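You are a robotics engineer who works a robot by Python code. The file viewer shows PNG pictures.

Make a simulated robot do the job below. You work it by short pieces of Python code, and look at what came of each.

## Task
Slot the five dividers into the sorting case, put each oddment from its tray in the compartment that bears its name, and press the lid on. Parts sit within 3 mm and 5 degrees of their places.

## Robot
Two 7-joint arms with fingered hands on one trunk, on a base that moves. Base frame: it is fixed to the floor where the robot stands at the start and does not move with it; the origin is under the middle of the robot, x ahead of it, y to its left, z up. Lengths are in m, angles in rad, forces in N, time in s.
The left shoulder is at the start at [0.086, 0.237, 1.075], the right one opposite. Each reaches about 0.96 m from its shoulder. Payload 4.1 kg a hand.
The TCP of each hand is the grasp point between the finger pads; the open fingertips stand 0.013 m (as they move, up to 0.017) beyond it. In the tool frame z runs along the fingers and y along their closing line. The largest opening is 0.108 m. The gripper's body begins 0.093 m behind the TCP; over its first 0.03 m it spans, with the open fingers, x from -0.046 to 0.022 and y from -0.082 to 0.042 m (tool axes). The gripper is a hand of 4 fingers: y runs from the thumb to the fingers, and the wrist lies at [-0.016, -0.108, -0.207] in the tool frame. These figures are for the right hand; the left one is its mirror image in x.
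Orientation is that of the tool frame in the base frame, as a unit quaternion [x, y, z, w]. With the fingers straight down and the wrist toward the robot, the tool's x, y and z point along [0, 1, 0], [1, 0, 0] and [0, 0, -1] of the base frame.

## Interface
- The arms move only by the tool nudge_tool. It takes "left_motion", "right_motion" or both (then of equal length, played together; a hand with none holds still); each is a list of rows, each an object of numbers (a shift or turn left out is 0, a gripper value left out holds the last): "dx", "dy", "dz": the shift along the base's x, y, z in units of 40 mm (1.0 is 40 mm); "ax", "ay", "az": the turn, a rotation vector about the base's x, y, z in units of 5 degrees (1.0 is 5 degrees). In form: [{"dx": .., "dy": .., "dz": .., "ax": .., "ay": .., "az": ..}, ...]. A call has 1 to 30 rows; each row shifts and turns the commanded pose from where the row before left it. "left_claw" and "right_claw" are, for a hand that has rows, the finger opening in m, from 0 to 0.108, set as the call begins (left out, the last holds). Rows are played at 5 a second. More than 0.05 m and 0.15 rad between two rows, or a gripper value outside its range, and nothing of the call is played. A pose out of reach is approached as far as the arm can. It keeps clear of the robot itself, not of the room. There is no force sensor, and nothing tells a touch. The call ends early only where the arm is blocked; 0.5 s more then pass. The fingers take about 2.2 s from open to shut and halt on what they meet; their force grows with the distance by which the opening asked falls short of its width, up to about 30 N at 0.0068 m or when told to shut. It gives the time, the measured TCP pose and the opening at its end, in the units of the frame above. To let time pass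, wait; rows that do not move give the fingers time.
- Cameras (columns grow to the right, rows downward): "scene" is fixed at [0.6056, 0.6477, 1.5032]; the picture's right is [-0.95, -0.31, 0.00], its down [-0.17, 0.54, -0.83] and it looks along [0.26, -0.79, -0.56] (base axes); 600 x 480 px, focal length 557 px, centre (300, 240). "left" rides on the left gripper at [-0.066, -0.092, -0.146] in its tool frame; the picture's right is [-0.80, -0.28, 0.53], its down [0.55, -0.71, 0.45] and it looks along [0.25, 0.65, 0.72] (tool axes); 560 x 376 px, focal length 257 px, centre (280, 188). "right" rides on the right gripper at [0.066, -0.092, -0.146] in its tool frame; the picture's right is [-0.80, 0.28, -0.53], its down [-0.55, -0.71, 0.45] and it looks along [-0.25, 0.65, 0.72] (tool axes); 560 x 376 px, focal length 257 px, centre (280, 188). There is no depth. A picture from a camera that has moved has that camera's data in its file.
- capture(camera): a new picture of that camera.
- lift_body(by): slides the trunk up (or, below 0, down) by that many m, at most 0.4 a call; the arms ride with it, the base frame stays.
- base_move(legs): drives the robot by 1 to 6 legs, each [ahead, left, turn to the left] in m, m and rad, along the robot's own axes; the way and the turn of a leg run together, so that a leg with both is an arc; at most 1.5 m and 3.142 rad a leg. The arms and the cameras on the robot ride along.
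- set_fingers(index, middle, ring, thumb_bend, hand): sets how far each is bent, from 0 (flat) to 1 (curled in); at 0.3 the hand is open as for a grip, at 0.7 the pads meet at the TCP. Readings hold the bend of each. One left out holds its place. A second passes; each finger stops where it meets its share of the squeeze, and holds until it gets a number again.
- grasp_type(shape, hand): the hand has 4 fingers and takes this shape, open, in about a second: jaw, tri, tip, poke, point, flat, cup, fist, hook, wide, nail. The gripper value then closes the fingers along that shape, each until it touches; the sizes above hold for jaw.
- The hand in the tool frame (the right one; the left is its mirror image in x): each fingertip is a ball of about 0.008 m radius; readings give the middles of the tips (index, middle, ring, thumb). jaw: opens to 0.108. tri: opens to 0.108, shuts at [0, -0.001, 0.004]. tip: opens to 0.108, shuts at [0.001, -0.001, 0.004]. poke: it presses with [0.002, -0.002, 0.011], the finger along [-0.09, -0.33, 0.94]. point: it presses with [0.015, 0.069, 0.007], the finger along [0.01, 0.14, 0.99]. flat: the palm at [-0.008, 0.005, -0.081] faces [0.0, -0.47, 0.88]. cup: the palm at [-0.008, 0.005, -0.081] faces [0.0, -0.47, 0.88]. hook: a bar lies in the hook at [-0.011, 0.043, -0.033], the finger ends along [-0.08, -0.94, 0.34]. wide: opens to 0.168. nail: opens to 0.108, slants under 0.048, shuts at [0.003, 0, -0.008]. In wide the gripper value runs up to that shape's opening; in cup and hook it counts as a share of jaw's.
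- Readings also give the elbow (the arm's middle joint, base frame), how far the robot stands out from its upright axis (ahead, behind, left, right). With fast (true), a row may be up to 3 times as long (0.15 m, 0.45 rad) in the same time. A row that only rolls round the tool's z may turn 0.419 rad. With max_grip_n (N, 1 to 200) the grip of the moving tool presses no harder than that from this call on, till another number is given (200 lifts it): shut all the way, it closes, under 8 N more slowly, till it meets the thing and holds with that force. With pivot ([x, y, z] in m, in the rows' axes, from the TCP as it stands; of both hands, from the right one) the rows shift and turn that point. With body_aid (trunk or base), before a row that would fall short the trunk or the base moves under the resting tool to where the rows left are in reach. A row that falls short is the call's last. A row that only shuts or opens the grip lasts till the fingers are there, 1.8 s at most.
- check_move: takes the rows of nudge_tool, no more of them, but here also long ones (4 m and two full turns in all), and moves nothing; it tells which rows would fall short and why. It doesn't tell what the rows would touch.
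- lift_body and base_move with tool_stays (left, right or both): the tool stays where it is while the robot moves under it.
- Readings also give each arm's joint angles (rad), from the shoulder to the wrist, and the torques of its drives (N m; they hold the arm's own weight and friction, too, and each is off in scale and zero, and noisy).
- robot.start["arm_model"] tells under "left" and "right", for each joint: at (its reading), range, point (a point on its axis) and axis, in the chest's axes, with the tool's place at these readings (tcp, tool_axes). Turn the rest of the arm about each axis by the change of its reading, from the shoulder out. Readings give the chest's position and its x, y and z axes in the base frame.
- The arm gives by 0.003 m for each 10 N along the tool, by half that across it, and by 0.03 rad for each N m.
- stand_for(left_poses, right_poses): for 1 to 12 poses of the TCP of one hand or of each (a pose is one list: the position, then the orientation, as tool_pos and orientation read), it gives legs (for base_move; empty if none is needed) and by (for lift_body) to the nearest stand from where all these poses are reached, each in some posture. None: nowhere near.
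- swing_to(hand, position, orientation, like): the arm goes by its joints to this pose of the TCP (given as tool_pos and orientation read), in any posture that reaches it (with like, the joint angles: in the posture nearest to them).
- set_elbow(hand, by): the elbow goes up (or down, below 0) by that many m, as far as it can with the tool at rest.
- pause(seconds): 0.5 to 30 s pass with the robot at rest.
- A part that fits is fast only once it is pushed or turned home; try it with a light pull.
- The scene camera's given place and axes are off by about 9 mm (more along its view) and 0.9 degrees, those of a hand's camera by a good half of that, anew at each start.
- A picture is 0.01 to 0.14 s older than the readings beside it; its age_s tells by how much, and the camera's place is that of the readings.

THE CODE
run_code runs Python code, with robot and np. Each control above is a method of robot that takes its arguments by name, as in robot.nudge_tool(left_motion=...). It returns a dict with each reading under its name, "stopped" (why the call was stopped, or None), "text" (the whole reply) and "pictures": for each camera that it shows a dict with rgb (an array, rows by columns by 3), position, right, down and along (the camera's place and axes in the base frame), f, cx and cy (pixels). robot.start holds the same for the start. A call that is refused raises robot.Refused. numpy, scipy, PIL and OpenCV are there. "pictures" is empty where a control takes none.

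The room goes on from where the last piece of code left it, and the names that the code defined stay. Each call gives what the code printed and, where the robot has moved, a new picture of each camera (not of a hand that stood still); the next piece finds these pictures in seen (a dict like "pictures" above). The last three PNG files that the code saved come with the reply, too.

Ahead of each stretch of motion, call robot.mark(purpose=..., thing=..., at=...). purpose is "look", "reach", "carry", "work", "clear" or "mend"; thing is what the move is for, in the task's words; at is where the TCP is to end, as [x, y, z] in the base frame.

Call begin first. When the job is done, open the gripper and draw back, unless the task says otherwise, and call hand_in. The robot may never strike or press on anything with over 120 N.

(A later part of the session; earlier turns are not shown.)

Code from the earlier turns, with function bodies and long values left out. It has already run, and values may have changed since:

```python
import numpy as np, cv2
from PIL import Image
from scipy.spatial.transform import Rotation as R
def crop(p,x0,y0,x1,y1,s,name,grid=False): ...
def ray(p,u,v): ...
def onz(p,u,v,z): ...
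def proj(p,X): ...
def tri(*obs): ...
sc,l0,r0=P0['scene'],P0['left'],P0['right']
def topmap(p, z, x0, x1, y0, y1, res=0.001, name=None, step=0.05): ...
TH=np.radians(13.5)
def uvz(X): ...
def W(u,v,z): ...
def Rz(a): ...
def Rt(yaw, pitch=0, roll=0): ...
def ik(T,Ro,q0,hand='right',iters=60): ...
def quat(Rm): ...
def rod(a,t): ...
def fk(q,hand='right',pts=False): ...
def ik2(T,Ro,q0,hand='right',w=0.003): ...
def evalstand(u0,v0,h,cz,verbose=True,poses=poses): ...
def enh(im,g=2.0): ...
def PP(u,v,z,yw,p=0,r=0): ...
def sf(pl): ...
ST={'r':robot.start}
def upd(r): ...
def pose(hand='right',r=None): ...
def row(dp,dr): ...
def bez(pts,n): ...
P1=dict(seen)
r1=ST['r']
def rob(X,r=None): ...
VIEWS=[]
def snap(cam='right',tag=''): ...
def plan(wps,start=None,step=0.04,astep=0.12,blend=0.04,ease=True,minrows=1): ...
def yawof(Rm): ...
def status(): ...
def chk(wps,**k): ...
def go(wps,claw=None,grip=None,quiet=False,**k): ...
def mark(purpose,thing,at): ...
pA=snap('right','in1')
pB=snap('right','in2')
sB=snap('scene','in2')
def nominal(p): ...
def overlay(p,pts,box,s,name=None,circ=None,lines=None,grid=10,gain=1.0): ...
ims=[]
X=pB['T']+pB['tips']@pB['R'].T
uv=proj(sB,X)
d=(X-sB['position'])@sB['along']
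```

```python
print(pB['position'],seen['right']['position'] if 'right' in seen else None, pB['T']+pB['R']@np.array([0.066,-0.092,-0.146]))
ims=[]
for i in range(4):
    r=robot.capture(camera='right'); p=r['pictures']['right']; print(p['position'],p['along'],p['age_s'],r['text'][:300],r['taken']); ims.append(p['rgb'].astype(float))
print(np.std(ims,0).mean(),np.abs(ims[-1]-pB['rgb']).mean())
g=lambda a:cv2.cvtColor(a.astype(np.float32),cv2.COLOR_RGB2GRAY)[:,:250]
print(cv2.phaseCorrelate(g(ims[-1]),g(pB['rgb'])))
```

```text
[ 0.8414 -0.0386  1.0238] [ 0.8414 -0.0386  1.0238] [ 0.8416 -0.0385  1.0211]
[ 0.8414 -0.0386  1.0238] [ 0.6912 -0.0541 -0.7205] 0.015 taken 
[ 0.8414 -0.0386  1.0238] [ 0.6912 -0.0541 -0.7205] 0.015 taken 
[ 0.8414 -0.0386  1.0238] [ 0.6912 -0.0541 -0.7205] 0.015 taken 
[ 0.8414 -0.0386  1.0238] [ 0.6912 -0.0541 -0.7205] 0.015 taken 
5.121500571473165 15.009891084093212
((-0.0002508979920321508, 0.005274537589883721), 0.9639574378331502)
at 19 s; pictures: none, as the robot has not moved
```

```python
from scipy.ndimage import map_coordinates, gaussian_filter
from scipy.spatial import ConvexHull
RT=Rz(TH)   # table->base
HE_t=np.array([0.066,-0.092,-0.146])
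_r=np.array([-0.7970,0.2840,-0.5330]);
HE_R=R.from_matrix([nominal(p)[1] for p in VIEWS if p['cam']=='right']).mean().as_matrix()
def mkview(p,cam,T=None,Rm=None,tag='',tips=None):
    v=dict(p); v['cam']=cam; v['tag']=tag
    Rc=np.array([p['right'],p['down'],p['along']]).T; Rc=R.from_matrix(Rc).as_matrix()
    if cam=='right':
        R2=Rc@HE_R.T; T2=p['position']-R2@HE_t
        if T is not None: R2=R.from_matrix([R2,Rm]).mean().as_matrix(); T2=(T2+T)/2
        v['Tt']=RT.T@T2; v['Rt']=RT.T@R2
    else:
        v['Tt']=RT.T@p['position']; v['Rt']=RT.T@Rc
    if tips is not None: v['tips']=np.array(tips)
    return v
VW={}
def snap(cam='right',tag='',n=8):
    acc=[]
    for i in range(n):
        p=robot.capture(camera=cam)['pictures'][cam]; acc.append(p['rgb'].astype(np.float32))
    p=dict(p); p['rgb']=np.clip(np.mean(acc,0)+0.5,0,255).astype(np.uint8)
    T,Rm=pose(); v=mkview(p,cam,T,Rm,tag,ST['r']['right_fingertips']); v['T'],v['R']=T,Rm; v['w']=ST['r']['right_grip_width']; v['q']=ST['r']['right_joint angles']
    VW[tag]=v; return v
VW['r0']=mkview(r0,'right',*pose('right',robot.start),'r0'); VW['r1']=mkview(P1['right'],'right',*pose('right',r1),'r1')
for k,p in [('r2',VIEWS[0]),('r3',VIEWS[1]),('A',pA)]: VW[k]=mkview(p,'right',p['T'],p['R'],k,p['tips'])
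snap('right','B'); snap('scene','sB',16); VW['s0']=mkview(P1['scene'],'scene',tag='s0'); VW['l0']=mkview(l0,'left',tag='l0')
PAR={}; PRI={}
def defp(n,val,sig,prior=None):
    PAR[n]=np.array(val,float); PRI[n]=(np.array(val if prior is None else prior,float),np.broadcast_to(np.array(sig,float),np.shape(val)).copy())
defp('he',np.zeros(6),[.004]*3+[.007]*3); defp('sc',np.zeros(6),[.008]*3+[.012]*3); defp('lc',np.zeros(6),[.005]*3+[.008]*3)
def rv(w): 
    a=np.linalg.norm(w); return np.eye(3) if a<1e-12 else rod(np.asarray(w)/a,a)
def toolpose(v,P=None):
    P=P or PAR; d=P.get('v_'+v['tag'],np.zeros(6)); return v['Tt']+d[:3],rv(d[3:])@v['Rt']
def campose(v,P=None):
    P=P or PAR
    if v['cam']=='right':
        T,Rm=toolpose(v,P); h=P['he']; return T+Rm@(HE_t+h[:3]),Rm@rv(h[3:])@HE_R
    d=P['sc' if v['cam']=='scene' else 'lc']; return v['Tt']+d[:3],rv(d[3:])@v['Rt']
OFF=-0.5
def pj(v,X,P=None,cp=None):
    c,Rc=cp or campose(v,P); Y=(np.asarray(X,float)-c)@Rc
    return np.stack([v['cx']+OFF+v['f']*Y[...,0]/Y[...,2],v['cy']+OFF+v['f']*Y[...,1]/Y[...,2]],-1)
def vray(v,x,y):
    c,Rc=campose(v); d=Rc@np.array([(x-OFF-v['cx'])/v['f'],(y-OFF-v['cy'])/v['f'],1]); return c,d/np.linalg.norm(d)
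def bp(v,x,y,z,ax=2):
    c,d=vray(v,x,y); return c+d*(z-c[ax])/d[ax]
def tri2(*obs):
    A=np.zeros((3,3));b=np.zeros(3)
    for k,x,y in obs:
        o,d=vray(VW[k],x,y);M=(np.eye(3)-np.outer(d,d));A+=M;b+=M@o
    X=np.linalg.solve(A,b); return X.round(4),[np.round(pj(VW[k],X)-[x,y],1).tolist() for k,x,y in obs]
print(tri2(('A',4.5,251.5),('B',102.5,206),('s0',241.8,361)))
print(tri2(('A',225,365.5),('B',329.5,324.5),('s0',255.5,273.5)))
print(tri2(('A',4.5,217.5),('B',95.5,170),('s0',226.5,370)))
print(tri2(('A',126,313.5),('B',230.5,273.5)))
print(tri2(('A',151,271),('B',236.5,233.5),('s0',222.5,323.5)))
print(tri2(('A',66,74.5),('B',117.5,29.5)))
crop(VW['B'],80,150,340,340,4,'a.png',10)
crop(VW['A'],0,180,260,376,4,'b.png',10)
```

```text
(array([ 0.8905, -0.1749,  0.7915]), [[1.0, -1.2], [0.7, -0.3], [0.9, 0.2]])
(array([ 0.9034, -0.4118,  0.7979]), [[-0.6, 0.5], [0.5, 0.5], [-0.5, 0.1]])
(array([ 0.9122, -0.1508,  0.7934]), [[1.1, -1.3], [0.8, -0.3], [1.1, 0.2]])
(array([ 0.8973, -0.2946,  0.7931]), [[0.1, 0.4], [-0.1, -0.4]])
(array([ 0.9481, -0.287 ,  0.7701]), [[0.3, -0.1], [0.6, -0.8], [0.6, 0.3]])
(array([ 1.0942, -0.0259,  0.7702]), [[0.2, 0.2], [-0.2, -0.3]])
at 19 s; pictures: a.png, b.png
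```

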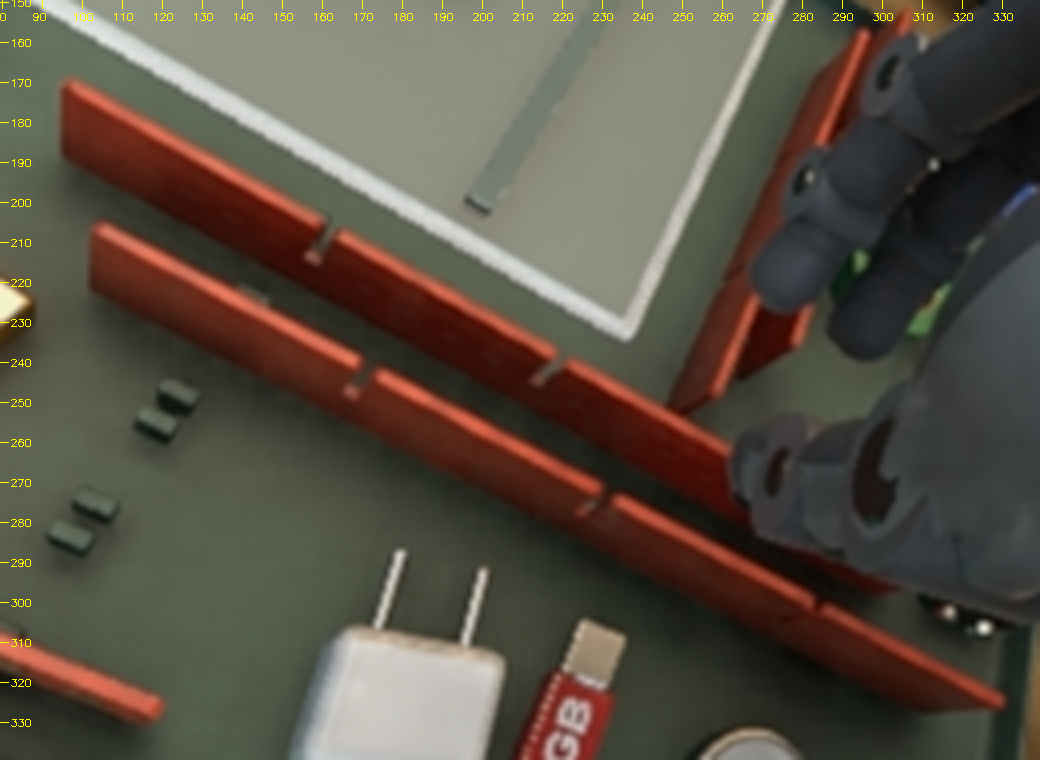

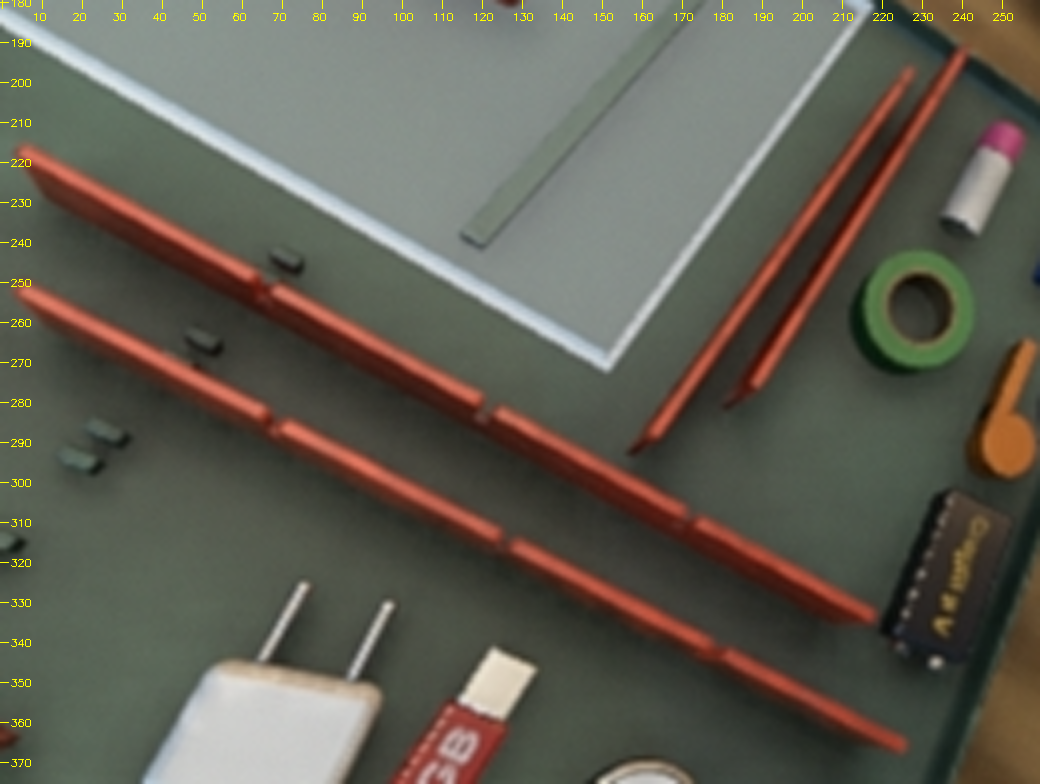

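```python
def chan(v,kind):
    key='_ch_'+kind
    if key not in v:
        f=v['rgb'].astype(np.float32)
        if kind=='red': c=f[...,0]-0.5*(f[...,1]+f[...,2])
        elif kind=='rr': c=100*(f[...,0]-f[...,1])/(f[...,0]+f[...,1]+20)
        elif kind=='gray': c=f.mean(-1)
        elif kind=='blue': c=f[...,2]
        elif kind=='R': c=f[...,0]
        elif kind=='G': c=f[...,1]
        v[key]=gaussian_filter(c,0.5)
    return v[key]
def handmask(v):
    if v['cam']!='right': return None
    if '_hm' not in v:
        m=np.zeros((376,560),np.uint8)
        poly=np.array([(560,175),(470,140),(392,114),(355,116),(345,135),(305,150),(278,175),(262,215),(266,232),(290,246),(258,255),(255,290),(275,304),(345,324),(360,305),(410,264),(440,312),(510,376),(560,376)])
        if v.get('w',0.108)>0.06: poly=np.array([(560,175),(470,140),(392,114),(355,116),(345,135),(305,148),(280,175),(285,192),(318,212),(305,255),(255,305),(244,345),(262,364),(305,348),(360,320),(410,264),(440,312),(510,376),(560,376)])
        cv2.fillPoly(m,[poly],1); v['_hm']=m
    return v['_hm']
def boxcorners(c,Rm,d):
    return np.array([c+Rm@(np.array([sx,sy,sz])*np.asarray(d)/2) for sx in(-1,1) for sy in(-1,1) for sz in(-1,1)])
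MODELS={}   # name -> function(P) -> points array
def measure_seg(v,a,b,kind,mode,sr=3.0,sp=3.0,thr=3,margin=2.0,mask=True,trange=None):
    """edge points near image segment a-b. mode +1: channel rises along normal n=(dy,-dx); -1 falls; 'ridge' bright line; 'dark' dark line"""
    L=np.linalg.norm(b-a)
    if L<2*margin+1 or L>3000: return np.zeros((0,2))
    d=(b-a)/L; n=np.array([d[1],-d[0]]); ts=np.arange(margin,L-margin+1e-6,sp); ts=ts+(L-margin-ts[-1])/2
    pts=a+ts[:,None]*d; H,Wd=v['rgb'].shape[:2]
    ok=(pts[:,0]>sr+2)&(pts[:,0]<Wd-sr-3)&(pts[:,1]>sr+2)&(pts[:,1]<H-sr-3); pts=pts[ok]
    hm=handmask(v) if mask else None
    if hm is not None and len(pts): pts=pts[hm[pts[:,1].round().astype(int),pts[:,0].round().astype(int)]==0]
    if not len(pts): return np.zeros((0,2))
    ss=np.arange(-sr-1.5,sr+1.51,0.25); C=chan(v,kind); prof=0
    for o in(-1,0,1):
        Q=pts[:,None,:]+ss[None,:,None]*n+o*d
        prof=prof+map_coordinates(C,[Q[...,1],Q[...,0]],order=1)/3
    prof=gaussian_filter(prof,(0,1.5))
    if mode=='ridge' or mode=='dark':
        g=np.zeros_like(prof); g[:,6:-6]=prof[:,6:-6]-0.5*(prof[:,:-12]+prof[:,12:]); g*=1 if mode=='ridge' else -1
    else: g=np.gradient(prof,0.25,axis=1)*mode
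    g=g[:,6:-6]; s2=ss[6:-6]; k=g.argmax(1); out=[]
    for i,kk in enumerate(k):
        if 0<kk<len(s2)-1 and g[i,kk]>thr:
            y0,y1,y2=g[i,kk-1:kk+2]; dd=0.5*(y0-y2)/(y0-2*y1+y2-1e-9)
            out.append(pts[i]+(s2[kk]+0.25*dd)*n)
    return np.array(out).reshape(-1,2)
def sil_obs(v,name,kind='rr',sr=3,thr=2.5,sig=0.5,**k):
    X=MODELS[name](PAR); c,Rc=campose(v)
    if (((X-c)@Rc)[:,2]<0.03).any(): return []
    uv=pj(v,X); h=ConvexHull(uv).vertices; obs=[]
    for i,j in zip(h,np.roll(h,-1)):
        # hull ccw in (x,y): normal (dy,-dx) points outward
        pts=measure_seg(v,uv[i],uv[j],kind,-1,sr=sr,thr=thr,**k)
        if len(pts): obs.append(('line',v['tag'],name,i,j,pts,sig*max(1,np.sqrt(len(pts)/8))))
    return obs
def line_obs(v,name,i,j,kind,mode,sr=3,thr=3,sig=0.5,**k):
    X=MODELS[name](PAR); c,Rc=campose(v)
    if (((X[[i,j]]-c)@Rc)[:,2]<0.03).any(): return []
    uv=pj(v,X); pts=measure_seg(v,uv[i],uv[j],kind,mode,sr=sr,thr=thr,**k)
    return [('line',v['tag'],name,i,j,pts,sig*max(1,np.sqrt(len(pts)/8)))] if len(pts) else []
def pt_obs(tag,name,i,x,y,sig=0.7): return [('pt',tag,name,i,None,np.array([x,y],float),sig)]
def resid(obs,P):
    cps={};Xs={};UV={};out=[]
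    for o in obs:
        typ,tag,name,i,j,pts,sig=o
        if tag not in cps: cps[tag]=campose(VW[tag],P)
        if name not in Xs: Xs[name]=MODELS[name](P)
        if (tag,name) not in UV: UV[tag,name]=pj(VW[tag],Xs[name],cp=cps[tag])
        uv=UV[tag,name]
        if typ=='pt': out.append((uv[i]-pts)/sig)
        else:
            d=uv[j]-uv[i]; n=np.array([d[1],-d[0]])/np.linalg.norm(d); out.append((pts-uv[i])@n/sig)
    return out
def solve(obs,free,verbose=True,nfev=15):
    sizes=[PAR[n].size for n in free]; x0=np.concatenate([PAR[n].ravel() for n in free])
    sg=np.concatenate([PRI[n][1].ravel() for n in free]); pr=np.concatenate([PRI[n][0].ravel() for n in free])
    sgs=np.concatenate([np.full(2 if o[0]=='pt' else len(o[5]),o[6] if o[0]=='line' else o[6]/3) for o in obs])
    def unpack(x):
        P=dict(PAR);k=0
        for n,s in zip(free,sizes): P[n]=x[k:k+s].reshape(PAR[n].shape);k+=s
        return P
    x=x0.copy()
    for it in range(nfev):
        r0_=np.concatenate(resid(obs,unpack(x)))
        J=np.zeros((len(r0_),len(x)))
        for k in range(len(x)):
            xx=x.copy();xx[k]+=1e-6; J[:,k]=(np.concatenate(resid(obs,unpack(xx)))-r0_)/1e-6
        for irls in range(4):
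            rr=r0_ if irls==0 else r0_+J@dx
            w=1/(1+(rr*sgs/(0.5 if (it>0 or irls>1) else 2.0))**2)
            H=J.T@(J*w[:,None])+np.diag(1/sg**2); dx=-np.linalg.solve(H,J.T@(w*r0_)+(x-pr)/sg**2)
        x=x+dx
        if np.abs(dx).max()<3e-5: break
    P=unpack(x); PAR.update({n:P[n] for n in free}); sd=np.sqrt(np.diag(np.linalg.inv(H))); k=0
    global COV; COV=(free,sizes,np.linalg.inv(H))
    if verbose:
        rr=np.concatenate(resid(obs,PAR))*np.concatenate([np.full(2 if o[0]=='pt' else len(o[5]),o[6]) for o in obs]); print('n',len(rr),'median|r| px %.2f'%np.median(np.abs(rr)),'frac>1px %.2f'%np.mean(np.abs(rr)>1))
        for n,s in zip(free,sizes):
            if verbose is True or n in verbose: print(' ',n,(PAR[n]*1000).round(1),'+-',(sd[k:k+s]*1000).round(1))
            k+=s
def show(tag,names,box=(0,0,560,376),s=2,name='a.png',obs=None,gain=1.0,edges=None):
    v=VW[tag]; lines=[]
    for n in names:
        X=MODELS[n](PAR); uv=pj(v,X)
        E=EDG.get(n) or [(0,1),(2,3),(4,5),(6,7),(0,2),(1,3),(4,6),(5,7),(0,4),(1,5),(2,6),(3,7)]
        lines+=[(uv[i],uv[j]) for i,j in E]
    pts=[p for o in (obs or []) if o[1]==tag for p in np.atleast_2d(o[5])]
    return overlay(v,pts,box,s,name,lines=lines,gain=gain,grid=10 if s>=3 else 20)
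EDG={}
defp('trayz',[0.757],0.01); defp('dimL',[0.24,0.003,0.036],[0.01,0.001,0.005]); defp('dimS',[0.152,0.003,0.036],[0.01,0.001,0.005])
def standing(n,dim):
    def f(P):
        u,v,yaw,lean=P[n]; d=P[dim].copy(); d[1:]=P['dimL'][1:]; Rm=Rz(yaw)@rod([1,0,0],lean)
        return boxcorners(np.array([u,v,P['trayz'][0]])+Rm@[0,0,d[2]/2],Rm,d)
    MODELS[n]=f
a90=np.radians(93)
for n,dim,val in [('L1','dimL',[0.8973,-0.2946,a90,0]),('L2','dimL',[0.919,-0.271,a90,0]),('S1','dimS',[0.8215,-0.162,a90,0]),('S2','dimS',[1.012,-0.313,0.0,0]),('S3','dimS',[1.037,-0.328,-0.02,0])]:
    defp(n,val,[.01,.01,.1,0.002 if n in('S2','S3') else 0.01]); standing(n,dim)
defp('lid',[1.014,-0.160,0.770,np.radians(3)],[.01,.01,.01,.1]); defp('dimLid',[0.160,0.253],0.01)
def lidm(P):
    u,v,z,yaw=P['lid'];a,b=P['dimLid']/2
    return np.array([[-a,-b,0],[a,-b,0],[a,b,0],[-a,b,0]])@Rz(yaw).T+[u,v,z]
MODELS['lid']=lidm; EDG['lid']=[(0,1),(1,2),(2,3),(3,0)]
print(tri2(('A',85,137),('B',152,91),('s0',158,377.5)),tri2(('A',131,170),('B',203,128),('s0',166,348.5)))
print(tri2(('A',226.5,197),('B',295.5,157.5),('s0',153.5,301.5)),tri2(('A',240.5,192),('B',306,153.5),('s0',143,297)))
print(tri2(('A',162,289),('s0',231.5,306)),tri2(('A',188,276),('s0',220,300)))
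nm=['L1','L2','S1','S2','S3','lid']
show('B',nm,(0,20,340,376),3,'a.png');show('A',nm,(0,60,300,376),3,'b.png');show('s0',nm,(80,260,310,450),5,'c.png');
```

```text
(array([ 1.0231, -0.1241,  0.7944]), [[-0.8, -0.1], [1.6, -0.2], [0.3, 0.5]]) (array([ 1.0257, -0.1885,  0.7944]), [[0.8, -0.3], [1.6, -1.4], [1.5, 1.2]])
(array([ 1.0815, -0.3041,  0.7978]), [[1.6, -1.0], [1.2, -1.0], [1.8, 1.8]]) (array([ 1.1064, -0.317 ,  0.7958]), [[1.7, -1.0], [1.4, -1.1], [1.8, 2.1]])
(array([ 0.933 , -0.3081,  0.7976]), [[0.4, -0.6], [0.4, 0.1]]) (array([ 0.9586, -0.3232,  0.798 ]), [[0.2, -0.3], [0.2, 0.1]])
at 19 s; pictures: a.png, b.png, c.png
```

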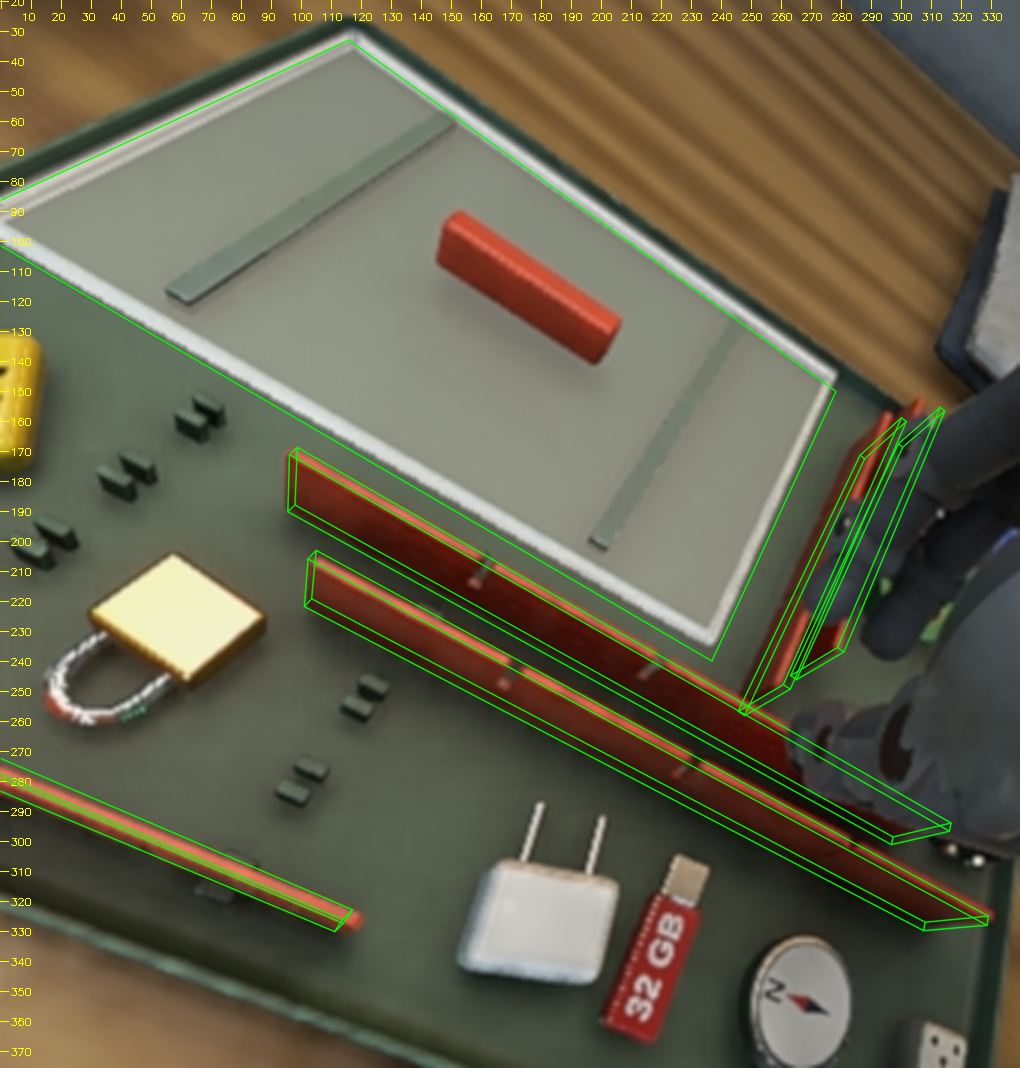

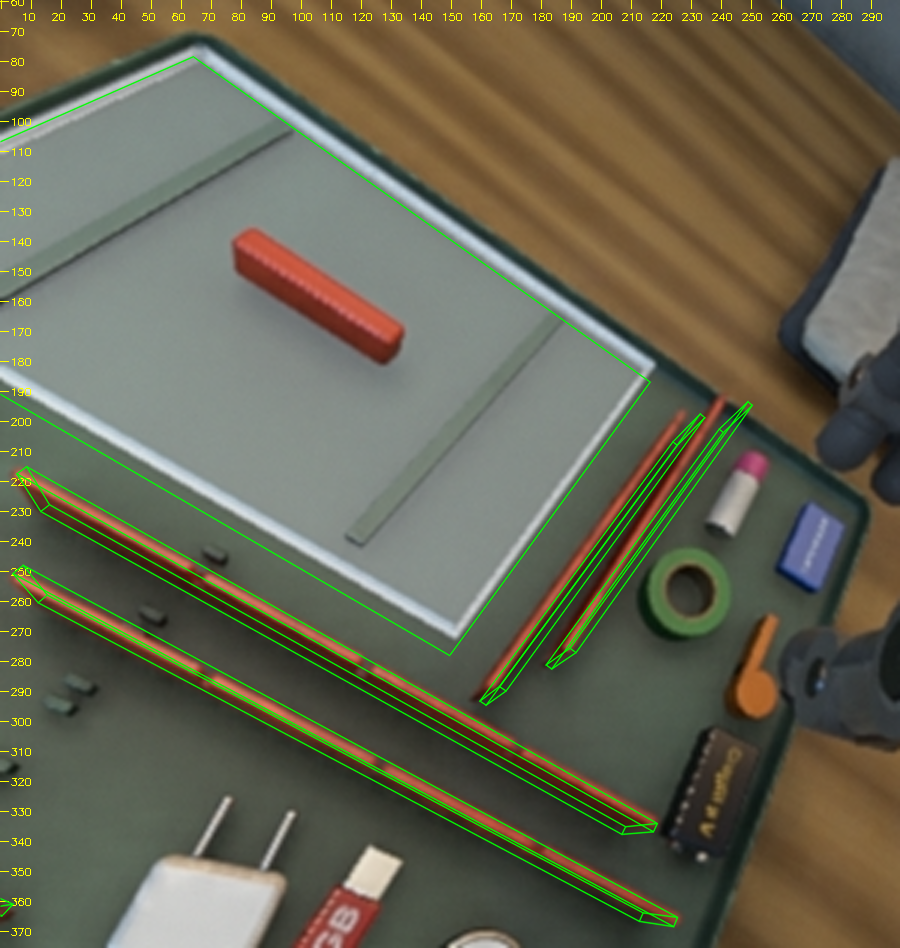

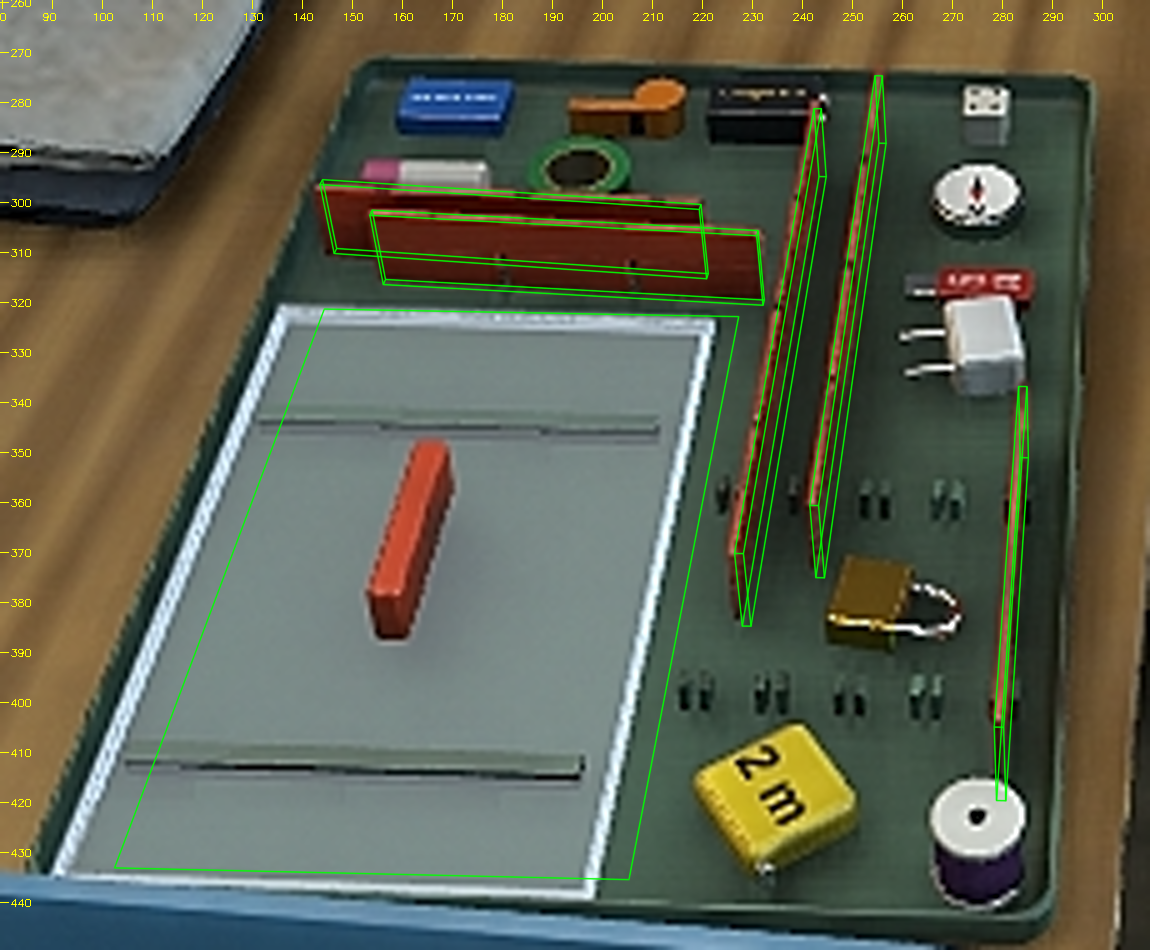

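```python
def addview(tag,st=0.0008,sr=0.002): defp('v_'+tag,np.zeros(6),[st]*3+[sr]*3)
for t in('A','B'): addview(t)
for t in('r2','r3'): addview(t,0.0012,0.003)
for t in('r0','r1'): addview(t,0.004,0.005)
# tips as models riding with the view
def tipmodel(tag):
    def f(P):
        T,Rm=toolpose(VW[tag],P); return T+VW[tag]['tips']@Rm.T
    MODELS['tips_'+tag]=f; return 'tips_'+tag
OB_tips=[]
for tag,lst in [('r3',[(0,291.3,178.3),(1,308,190.5),(2,326,198),(3,259,341)]),('A',[(0,280.2,207.8),(1,298.3,219.7)]),('B',[(0,275.5,218.5),(1,295.3,230.7)])]:
    n=tipmodel(tag)
    for i,x,y in lst: OB_tips+=pt_obs(tag,n,i,x,y,1.3)
n=tipmodel('B'); OB_tips+=pt_obs('sB',n,0,232.6,283,0.8)+pt_obs('sB',n,3,252.5,279.5,0.8)
def topends(n):
    def f(P):
        X=MODELS[n](P); return np.array([(X[1]+X[3])/2,(X[5]+X[7])/2])
    MODELS[n+'e']=f
for n in nm[:5]: topends(n)
pts=[]
for n,i,lst in [('L1e',1,[('A',4.5,251.5),('B',103.5,206),('s0',241.8,361),('r0',125.5,42.5),('l0',374.5,70)]),('L1e',0,[('A',225,365.5),('B',329.5,324.5),('s0',255.5,273.5),('r0',246,103)]),
  ('L2e',1,[('A',4.5,217.5),('B',96.5,170),('s0',226.5,370),('r0',115.5,28.5),('l0',354,78)]),('L2e',0,[('A',218,334),('s0',242.5,279.5)]),
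  ('S2e',1,[('A',226.5,197),('B',295.5,157.5),('s0',153.5,301.5),('r0',217.5,35)]),('S2e',0,[('A',162,289),('s0',231.5,306)]),('S3e',1,[('A',240.5,192),('B',306,153.5),('s0',143,297),('r0',225,32.5)]),('S3e',0,[('A',188,276),('s0',220,300)]),
  ('S1e',0,[('B',119,327),('s0',283.5,338),('r0',149,82),('l0',440,48)]),('S1e',1,[('s0',279,403),('r0',41.5,33),('l0',367,122)]),
  ('lid',0,[('A',151,271),('B',236.5,233.5),('s0',222,324),('r1',65,303)]),('lid',1,[('A',216.5,181),('B',277.5,144.5),('s0',136,321),('r1',145,226),('r0',206.5,31.5)]),('lid',2,[('A',66,75),('B',117.5,30),('s0',90.5,434),('r1',40,142),('l0',265,104.5)]),('lid',3,[('s0',197.5,438),('l0',306,130)])]:
    for t,x,y in lst: pts+=pt_obs(t,n,i,x,y,1.0)
free=['he','sc','lc','trayz','dimL','dimS','lid','dimLid']+nm[:5]+['v_A','v_B','v_r0','v_r1','v_r3']
solve(pts+OB_tips,free)
for it in range(2):
    ob=[]
    for t in('A','B','r0','r1','r2','r3','s0','l0'):
        for n in nm[:5]: ob+=sil_obs(VW[t],n,sr=2,sig=0.5 if t in 'AB' else 0.7)
    solve(ob+pts+OB_tips,free+['v_r2'],verbose=it==1)
show('B',nm,(0,20,340,376),3,'a.png',ob);show('A',nm,(0,60,300,376),3,'b.png',ob);show('s0',nm,(80,260,310,450),5,'c.png',ob);
```

```text
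n 122 median|r| px 0.30 frac>1px 0.05
  he [ 2.7 -0.1 -1.5  0.2 -0.4  3.6] +- [1.1 1.  1.2 3.9 4.  4.2]
  sc [ 0.6 -8.7 -4.8  1.1 13.  11.1] +- [5.4 4.9 5.7 5.  5.6 4.7]
  lc [ 0.3 -3.8  3.6 -7.2 -4.2 -1. ] +- [3.  3.2 3.3 6.3 5.8 5.7]
  trayz [758.6] +- [4.7]
  dimL [238.9   3.   36.4] +- [1.5 1.  4.5]
  dimS [148.3   3.   36. ] +- [1.1 1.  5. ]
  lid [1022.2 -154.2  769.1   60.1] +- [1.6 1.3 2.1 5.1]
  dimLid [163.6 252.4] +- [1.3 1.5]
  L1 [ 896.8 -292.7 1632.4   -0. ] +- [ 1.2  1.2  5.4 10. ]
  L2 [ 918.5 -268.3 1630.7   -0. ] +- [ 1.2  1.2  6.  10. ]
  S1 [ 820.6 -163.7 1630.7   -0. ] +- [ 1.3  1.3  9.8 10. ]
  S2 [1007.2 -304.5   27.8   -0. ] +- [ 1.5  1.2 10.4  2. ]
  S3 [1032.4 -318.6   48.    -0. ] +- [ 1.6  1.3 11.3  2. ]
  v_A [ 0.2 -0.2  0.1 -0.3 -0.3 -0.6] +- [0.7 0.7 0.7 1.9 1.9 1.8]
  v_B [ 0.   0.2 -0.2 -0.1  0.1  0.2] +- [0.6 0.6 0.7 1.9 1.9 1.8]
  v_r0 [-2.5 -0.   0.9  1.1 -0.8  0.2] +- [2.7 2.4 2.7 4.3 4.  3.7]
  v_r1 [-2.1  0.9  0.3  0.6  1.5 -1.2] +- [2.3 2.4 3.2 4.3 4.6 4.1]
  v_r3 [ 0.  0. -0.  0.  0.  0.] +- [1.2 1.2 1.2 3.  3.  3. ]
n 2084 median|r| px 0.28 frac>1px 0.09
  he [ 3.1  0.3 -1.3  1.6 -3.2  3.9] +- [0.9 0.9 1.  3.1 2.7 3.4]
  sc [-2.9 -7.1 -8.3 -2.2  6.2  9.9] +- [4.1 4.4 4.5 4.4 4.2 3.6]
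  lc [ -0.6  -1.7   4.6 -13.8  -4.3  -0.1] +- [2.3 2.3 2.4 3.6 4.1 3.6]
  trayz [763.8] +- [1.7]
  dimL [238.4   4.   30.5] +- [1.2 0.1 0.4]
  dimS [147.9   3.   36. ] +- [0.8 1.  5. ]
  lid [1022.8 -155.1  768.7   57.8] +- [1.4 1.2 1.9 4.7]
  dimLid [163.8 252.3] +- [1.2 1.4]
  L1 [ 897.2 -293.3 1631.6   -2.1] +- [1.  1.  3.4 5.4]
  L2 [ 919.2 -268.7 1630.5   -5.7] +- [1.  1.  3.5 5.7]
  S1 [ 820.8 -164.4 1630.5   -7.7] +- [1.  1.1 4.1 5.5]
  S2 [1008.7 -306.    26.9    0.6] +- [1.3 1.  3.9 1.9]
  S3 [1034.5 -319.5   45.3    0.2] +- [1.3 1.  4.2 2. ]
  v_A [ 0.3  0.2 -0.1 -0.3  0.6  0.2] +- [0.6 0.6 0.7 1.8 1.8 1.5]
  v_B [-0.3 -0.1 -0.1  0.5 -0.8 -0.9] +- [0.6 0.6 0.7 1.8 1.8 1.5]
  v_r0 [-1.3  1.5  3.8 -0.8  0.3 -2.2] +- [2.  2.1 2.  3.6 3.7 2.8]
  v_r1 [ 1.5 -1.4 -2.1  2.9  0.7  2.7] +- [1.9 1.8 2.7 4.2 4.3 2.7]
  v_r3 [ 0.  -0.7 -0.1 -2.5 -0.3  0.8] +- [1.2 1.  1.2 2.3 3.  2.8]
  v_r2 [-0.   0.5  0.2  0.5  0.2 -0.6] +- [1.2 1.  1.2 2.4 3.  2.9]
at 19 s; pictures: a.png, b.png, c.png
```

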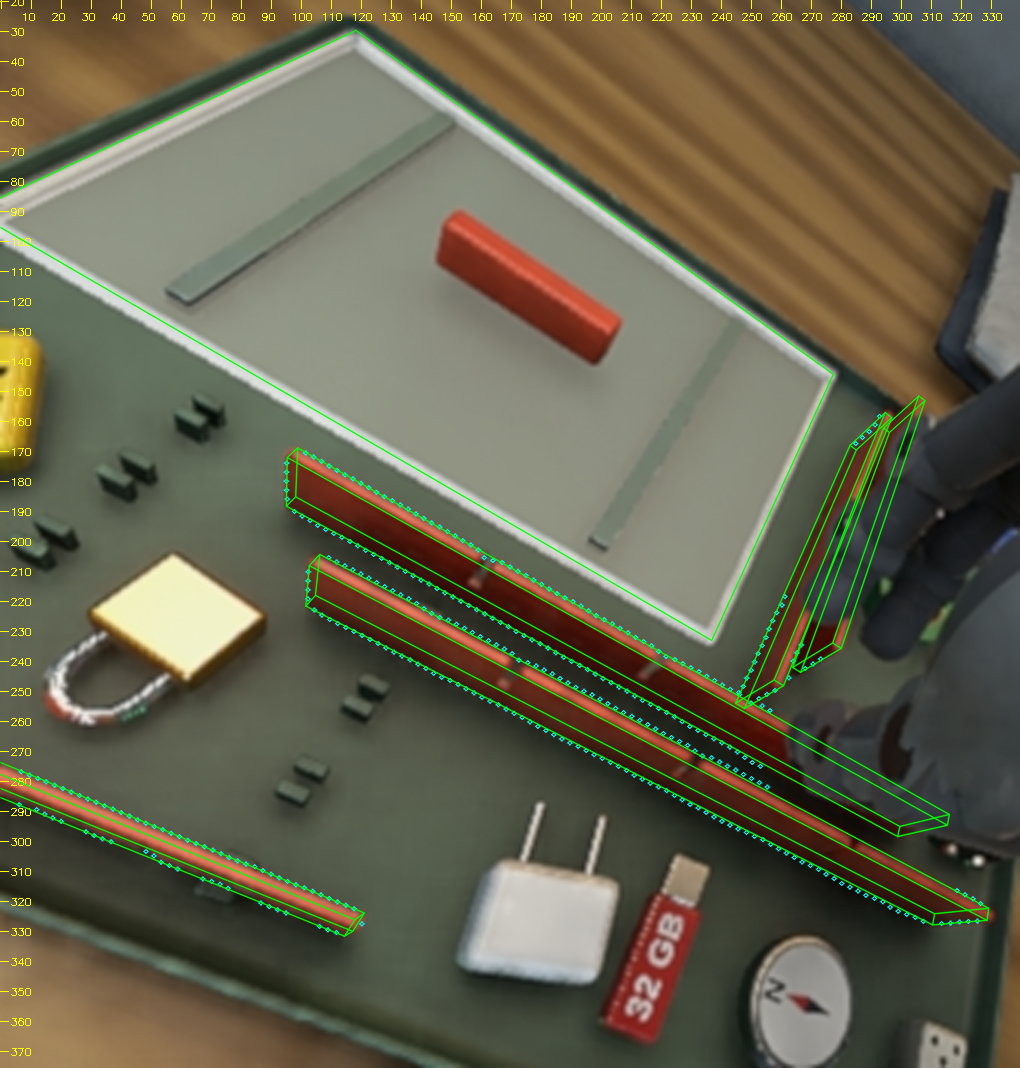

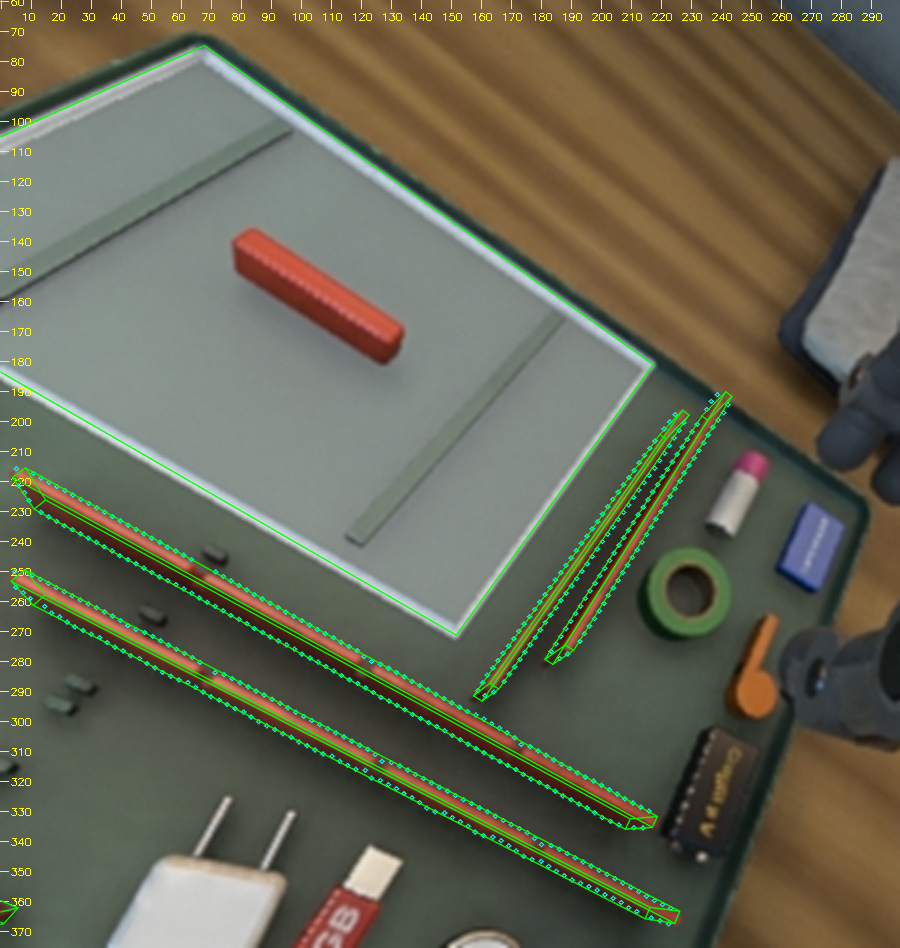

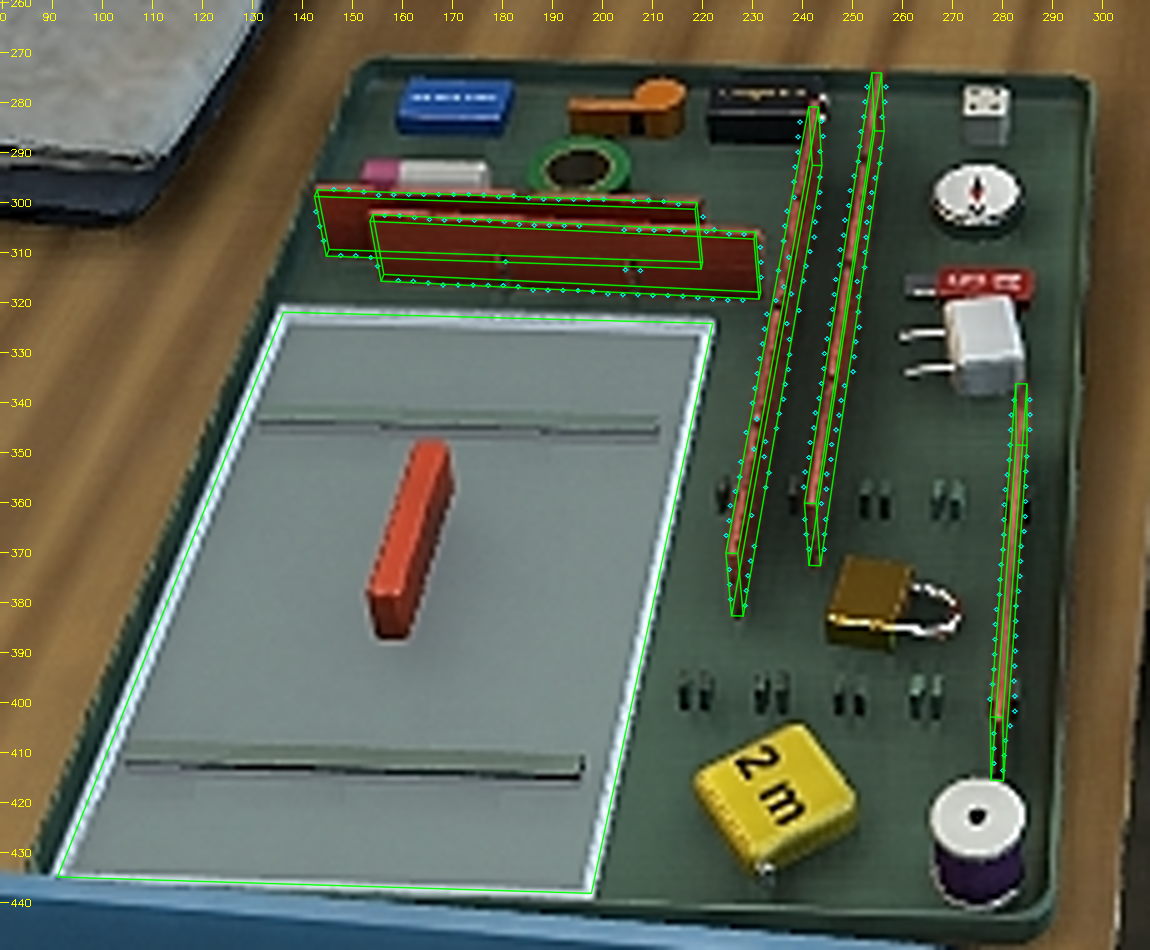

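```python
for it in range(2):
    ob=[]
    for t in('A','B','r0','r1','r2','r3','s0','l0'):
        for n in nm[:5]: ob+=sil_obs(VW[t],n,kind='red',thr=4,sr=2,sig=0.5 if t in 'AB' else 0.9)
    solve(ob+pts+OB_tips,free+['v_r2'],verbose=['he','trayz','dimL','dimS']+nm[:5] if it==1 else False)
OB_tray=ob+pts+OB_tips; FREE_tray=free+['v_r2']
def WT(X): return RT@np.asarray(X,float)
u,v,yaw,_=PAR['L2']; d=np.array([np.cos(yaw),np.sin(yaw),0]); ztop=PAR['trayz'][0]+PAR['dimL'][2]
G=np.array([u+0.0005,v,ztop+0.019])+0.0045*d; print(G,ztop)
mark('reach','first long divider',WT(G)-[0,0,0.02])
go([(WT(G),Rt(np.degrees(yaw)-90))],claw=0.008,step=0.025)
snap('right','C');snap('scene','sC',16); addview('C')
show('C',nm,(0,20,560,376),2,'a.png');crop(VW['sC'],205,250,280,340,10,'b.png',10);
```

```text
n 2034 median|r| px 0.16 frac>1px 0.05
  he [ 2.5 -0.3 -2.3  2.5 -0.1  0.6] +- [0.9 1.  1.1 3.2 2.7 3.4]
  trayz [762.9] +- [1.7]
  dimL [238.8   2.7  34. ] +- [1.2 0.1 0.4]
  dimS [148.2   3.   36. ] +- [0.8 1.  5. ]
  L1 [ 896.1 -292.4 1633.9   -3.2] +- [1.  1.  3.4 5.6]
  L2 [ 918.1 -267.4 1634.2   -6.8] +- [1.  1.  3.4 5.3]
  S1 [ 819.6 -163.5 1634.1   -2.3] +- [1.1 1.1 4.3 7.1]
  S2 [1006.9 -304.7   27.7   -0.3] +- [1.3 0.9 3.9 1.9]
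  S3 [1032.6 -318.    50.1   -0.3] +- [1.3 1.  4.3 2. ]
[ 0.9183 -0.2629  0.8159] 0.7968786522584416
t 20.9 uvz [ 0.919  -0.2633  0.8182] yaw 3.75 tilt [-0.2  -0.28  0.  ] w 0.0091 q [0.665, 0.384, -1.581, 1.997, 0.031, -1.813, 1.955] elbow [ 0.91 -0.61  1.02] chest z 1.3077
  tips [[0.009, 0.0121, 0.0037], [-0.0091, 0.0109, 0.0034], [-0.027, -0.0081, -0.0601], [-0.0002, -0.0126, 0.003]] bend [0.67, 0.67, 0.95, 0.67] tq [13.65, 0.72, 5.61, 5.68, -1.66, -0.42, -0.08]
  err mm [ 0.7 -0.4  2.3] deg [-0.26 -0.22  0.11]
at 21 s; pictures: scene, right, a.png, b.png
```

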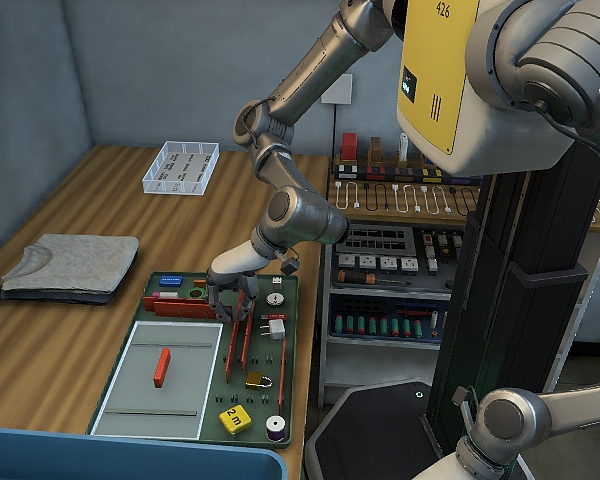

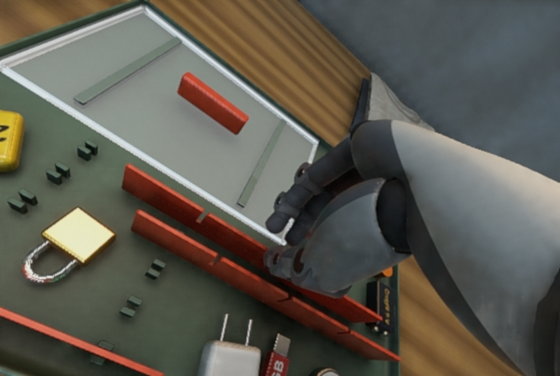

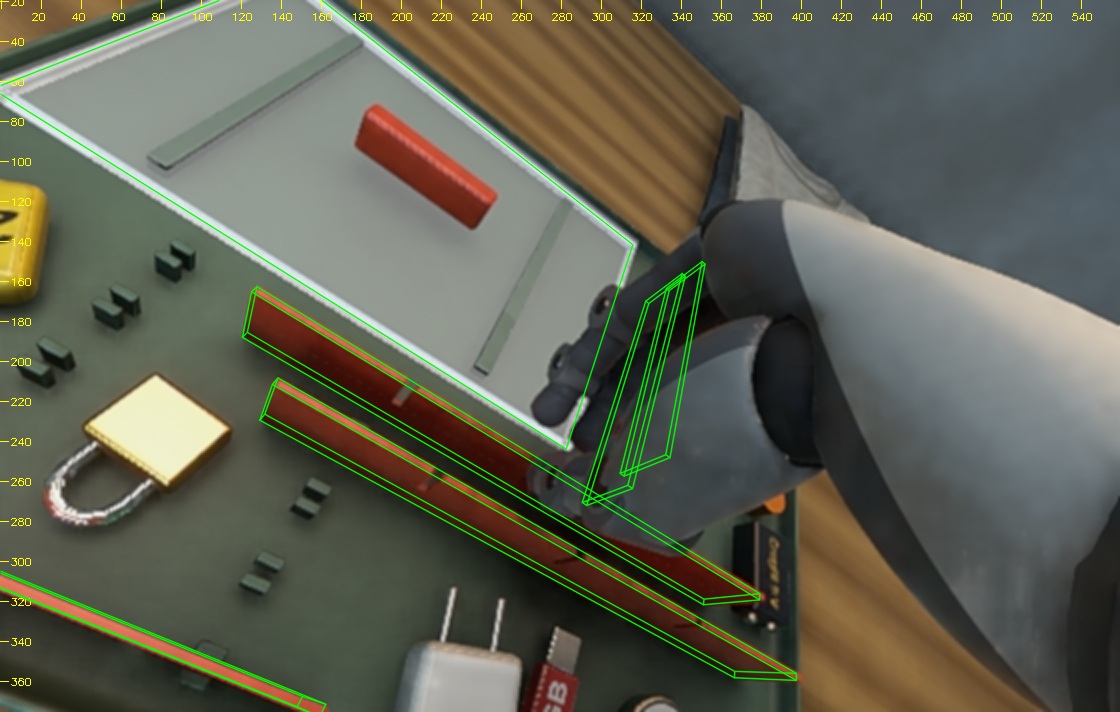

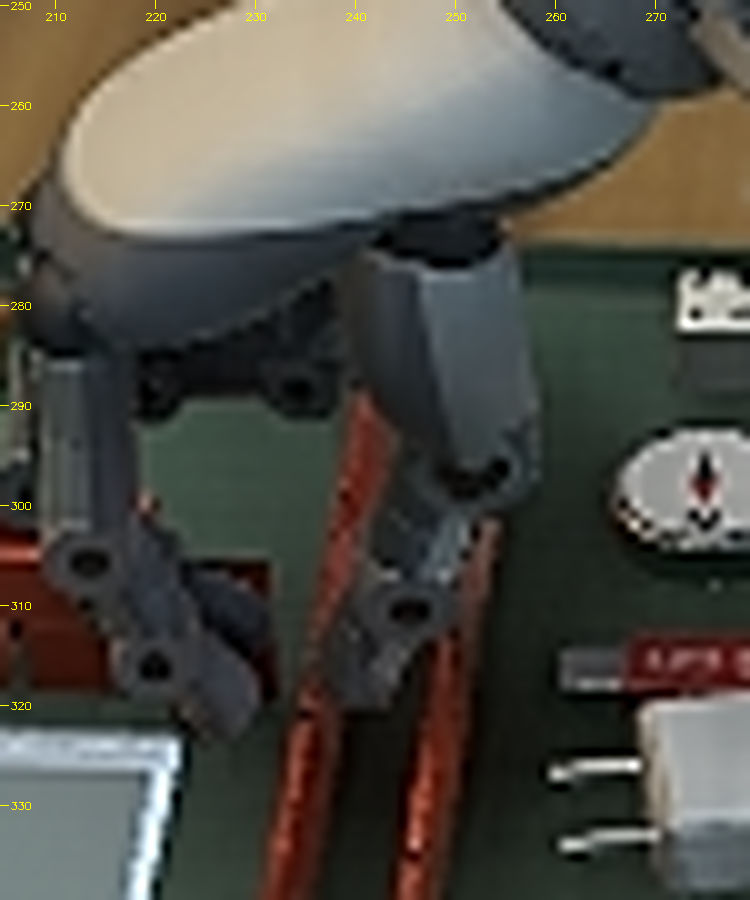

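```python
def handmask(v):
    if v['cam']!='right': return None
    if '_hm' not in v:
        m=np.zeros((376,560),np.uint8); w=v.get('w',0.108)
        if w>0.06: poly=np.array([(560,175),(470,140),(392,114),(355,116),(345,135),(305,148),(280,175),(285,192),(318,212),(305,255),(255,305),(244,345),(262,364),(305,348),(360,320),(410,264),(440,312),(510,376),(560,376)])
        else:
            e=int(np.interp(w,[0.008,0.02,0.04,0.06],[0,10,22,40]))
            poly=np.array([(560,175),(470,140),(392,114),(355,116),(345,135),(305,152),(278,178),(261,222-e//2),(266,236),(270,246),(258,255),(257,270+e),(272,282+e),(340,302+e),(356,292+e),(410,262),(440,312),(510,376),(560,376)])
        cv2.fillPoly(m,[poly],1); v['_hm']=m
    return v['_hm']
VW['C'].pop('_hm',None)
n=tipmodel('C'); ot=pt_obs('C',n,0,274.3,224,1.3)+pt_obs('sC',n,0,226.6,319.6,0.7)+pt_obs('sC',n,3,240.7,316.7,0.7)
for it in range(2):
    obC=[]
    for n in ['L1','L2','S1']: obC+=sil_obs(VW['C'],n,kind='red',thr=4,sr=2.5)
    solve(OB_tray+obC+ot,FREE_tray+['v_C'],verbose=['he','trayz','dimL','v_C','L1','L2'] if it else False)
OB_tray+=obC+ot; FREE_tray+=['v_C']
T,Rm=toolpose(VW['C']); print(T); print('L2 top ends in tool',(MODELS['L2e'](PAR)-T)@Rm)
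ims=[]
for t,box,s in [('C',(250,200,320,280),8),('sC',(212,290,258,330),16)]:
    v=VW[t]; X=MODELS['tips_C'](PAR); c,Rc=campose(v); d=((X-c)@Rc)[:,2]
    ims.append(overlay(v,pj(v,X),box,s,circ=0.008*v['f']/d,gain=1.7))
Image.fromarray(np.hstack(ims)).save('a.png')
```

```text
n 2503 median|r| px 0.14 frac>1px 0.04
  he [ 1.9  0.3 -2.4  3.6  2.3  0.1] +- [0.8 0.8 1.  3.  2.3 3.3]
  trayz [764.6] +- [1.3]
  dimL [238.    2.7  33.8] +- [1.  0.1 0.4]
  L1 [ 896.  -292.3 1634.6   -3.6] +- [0.8 0.8 3.3 4.8]
  L2 [ 917.9 -267.4 1633.6   -8.3] +- [0.8 0.8 3.3 4.8]
  v_C [ 0.2  0.2 -0.8  0.9 -0.2  0.3] +- [0.5 0.5 0.6 1.8 1.9 1.3]
[ 0.9183 -0.263   0.8168]
L2 top ends in tool [[-0.1233 -0.0012  0.0188]
 [ 0.1147 -0.0008  0.0181]]
at 21 s; pictures: a.png
```

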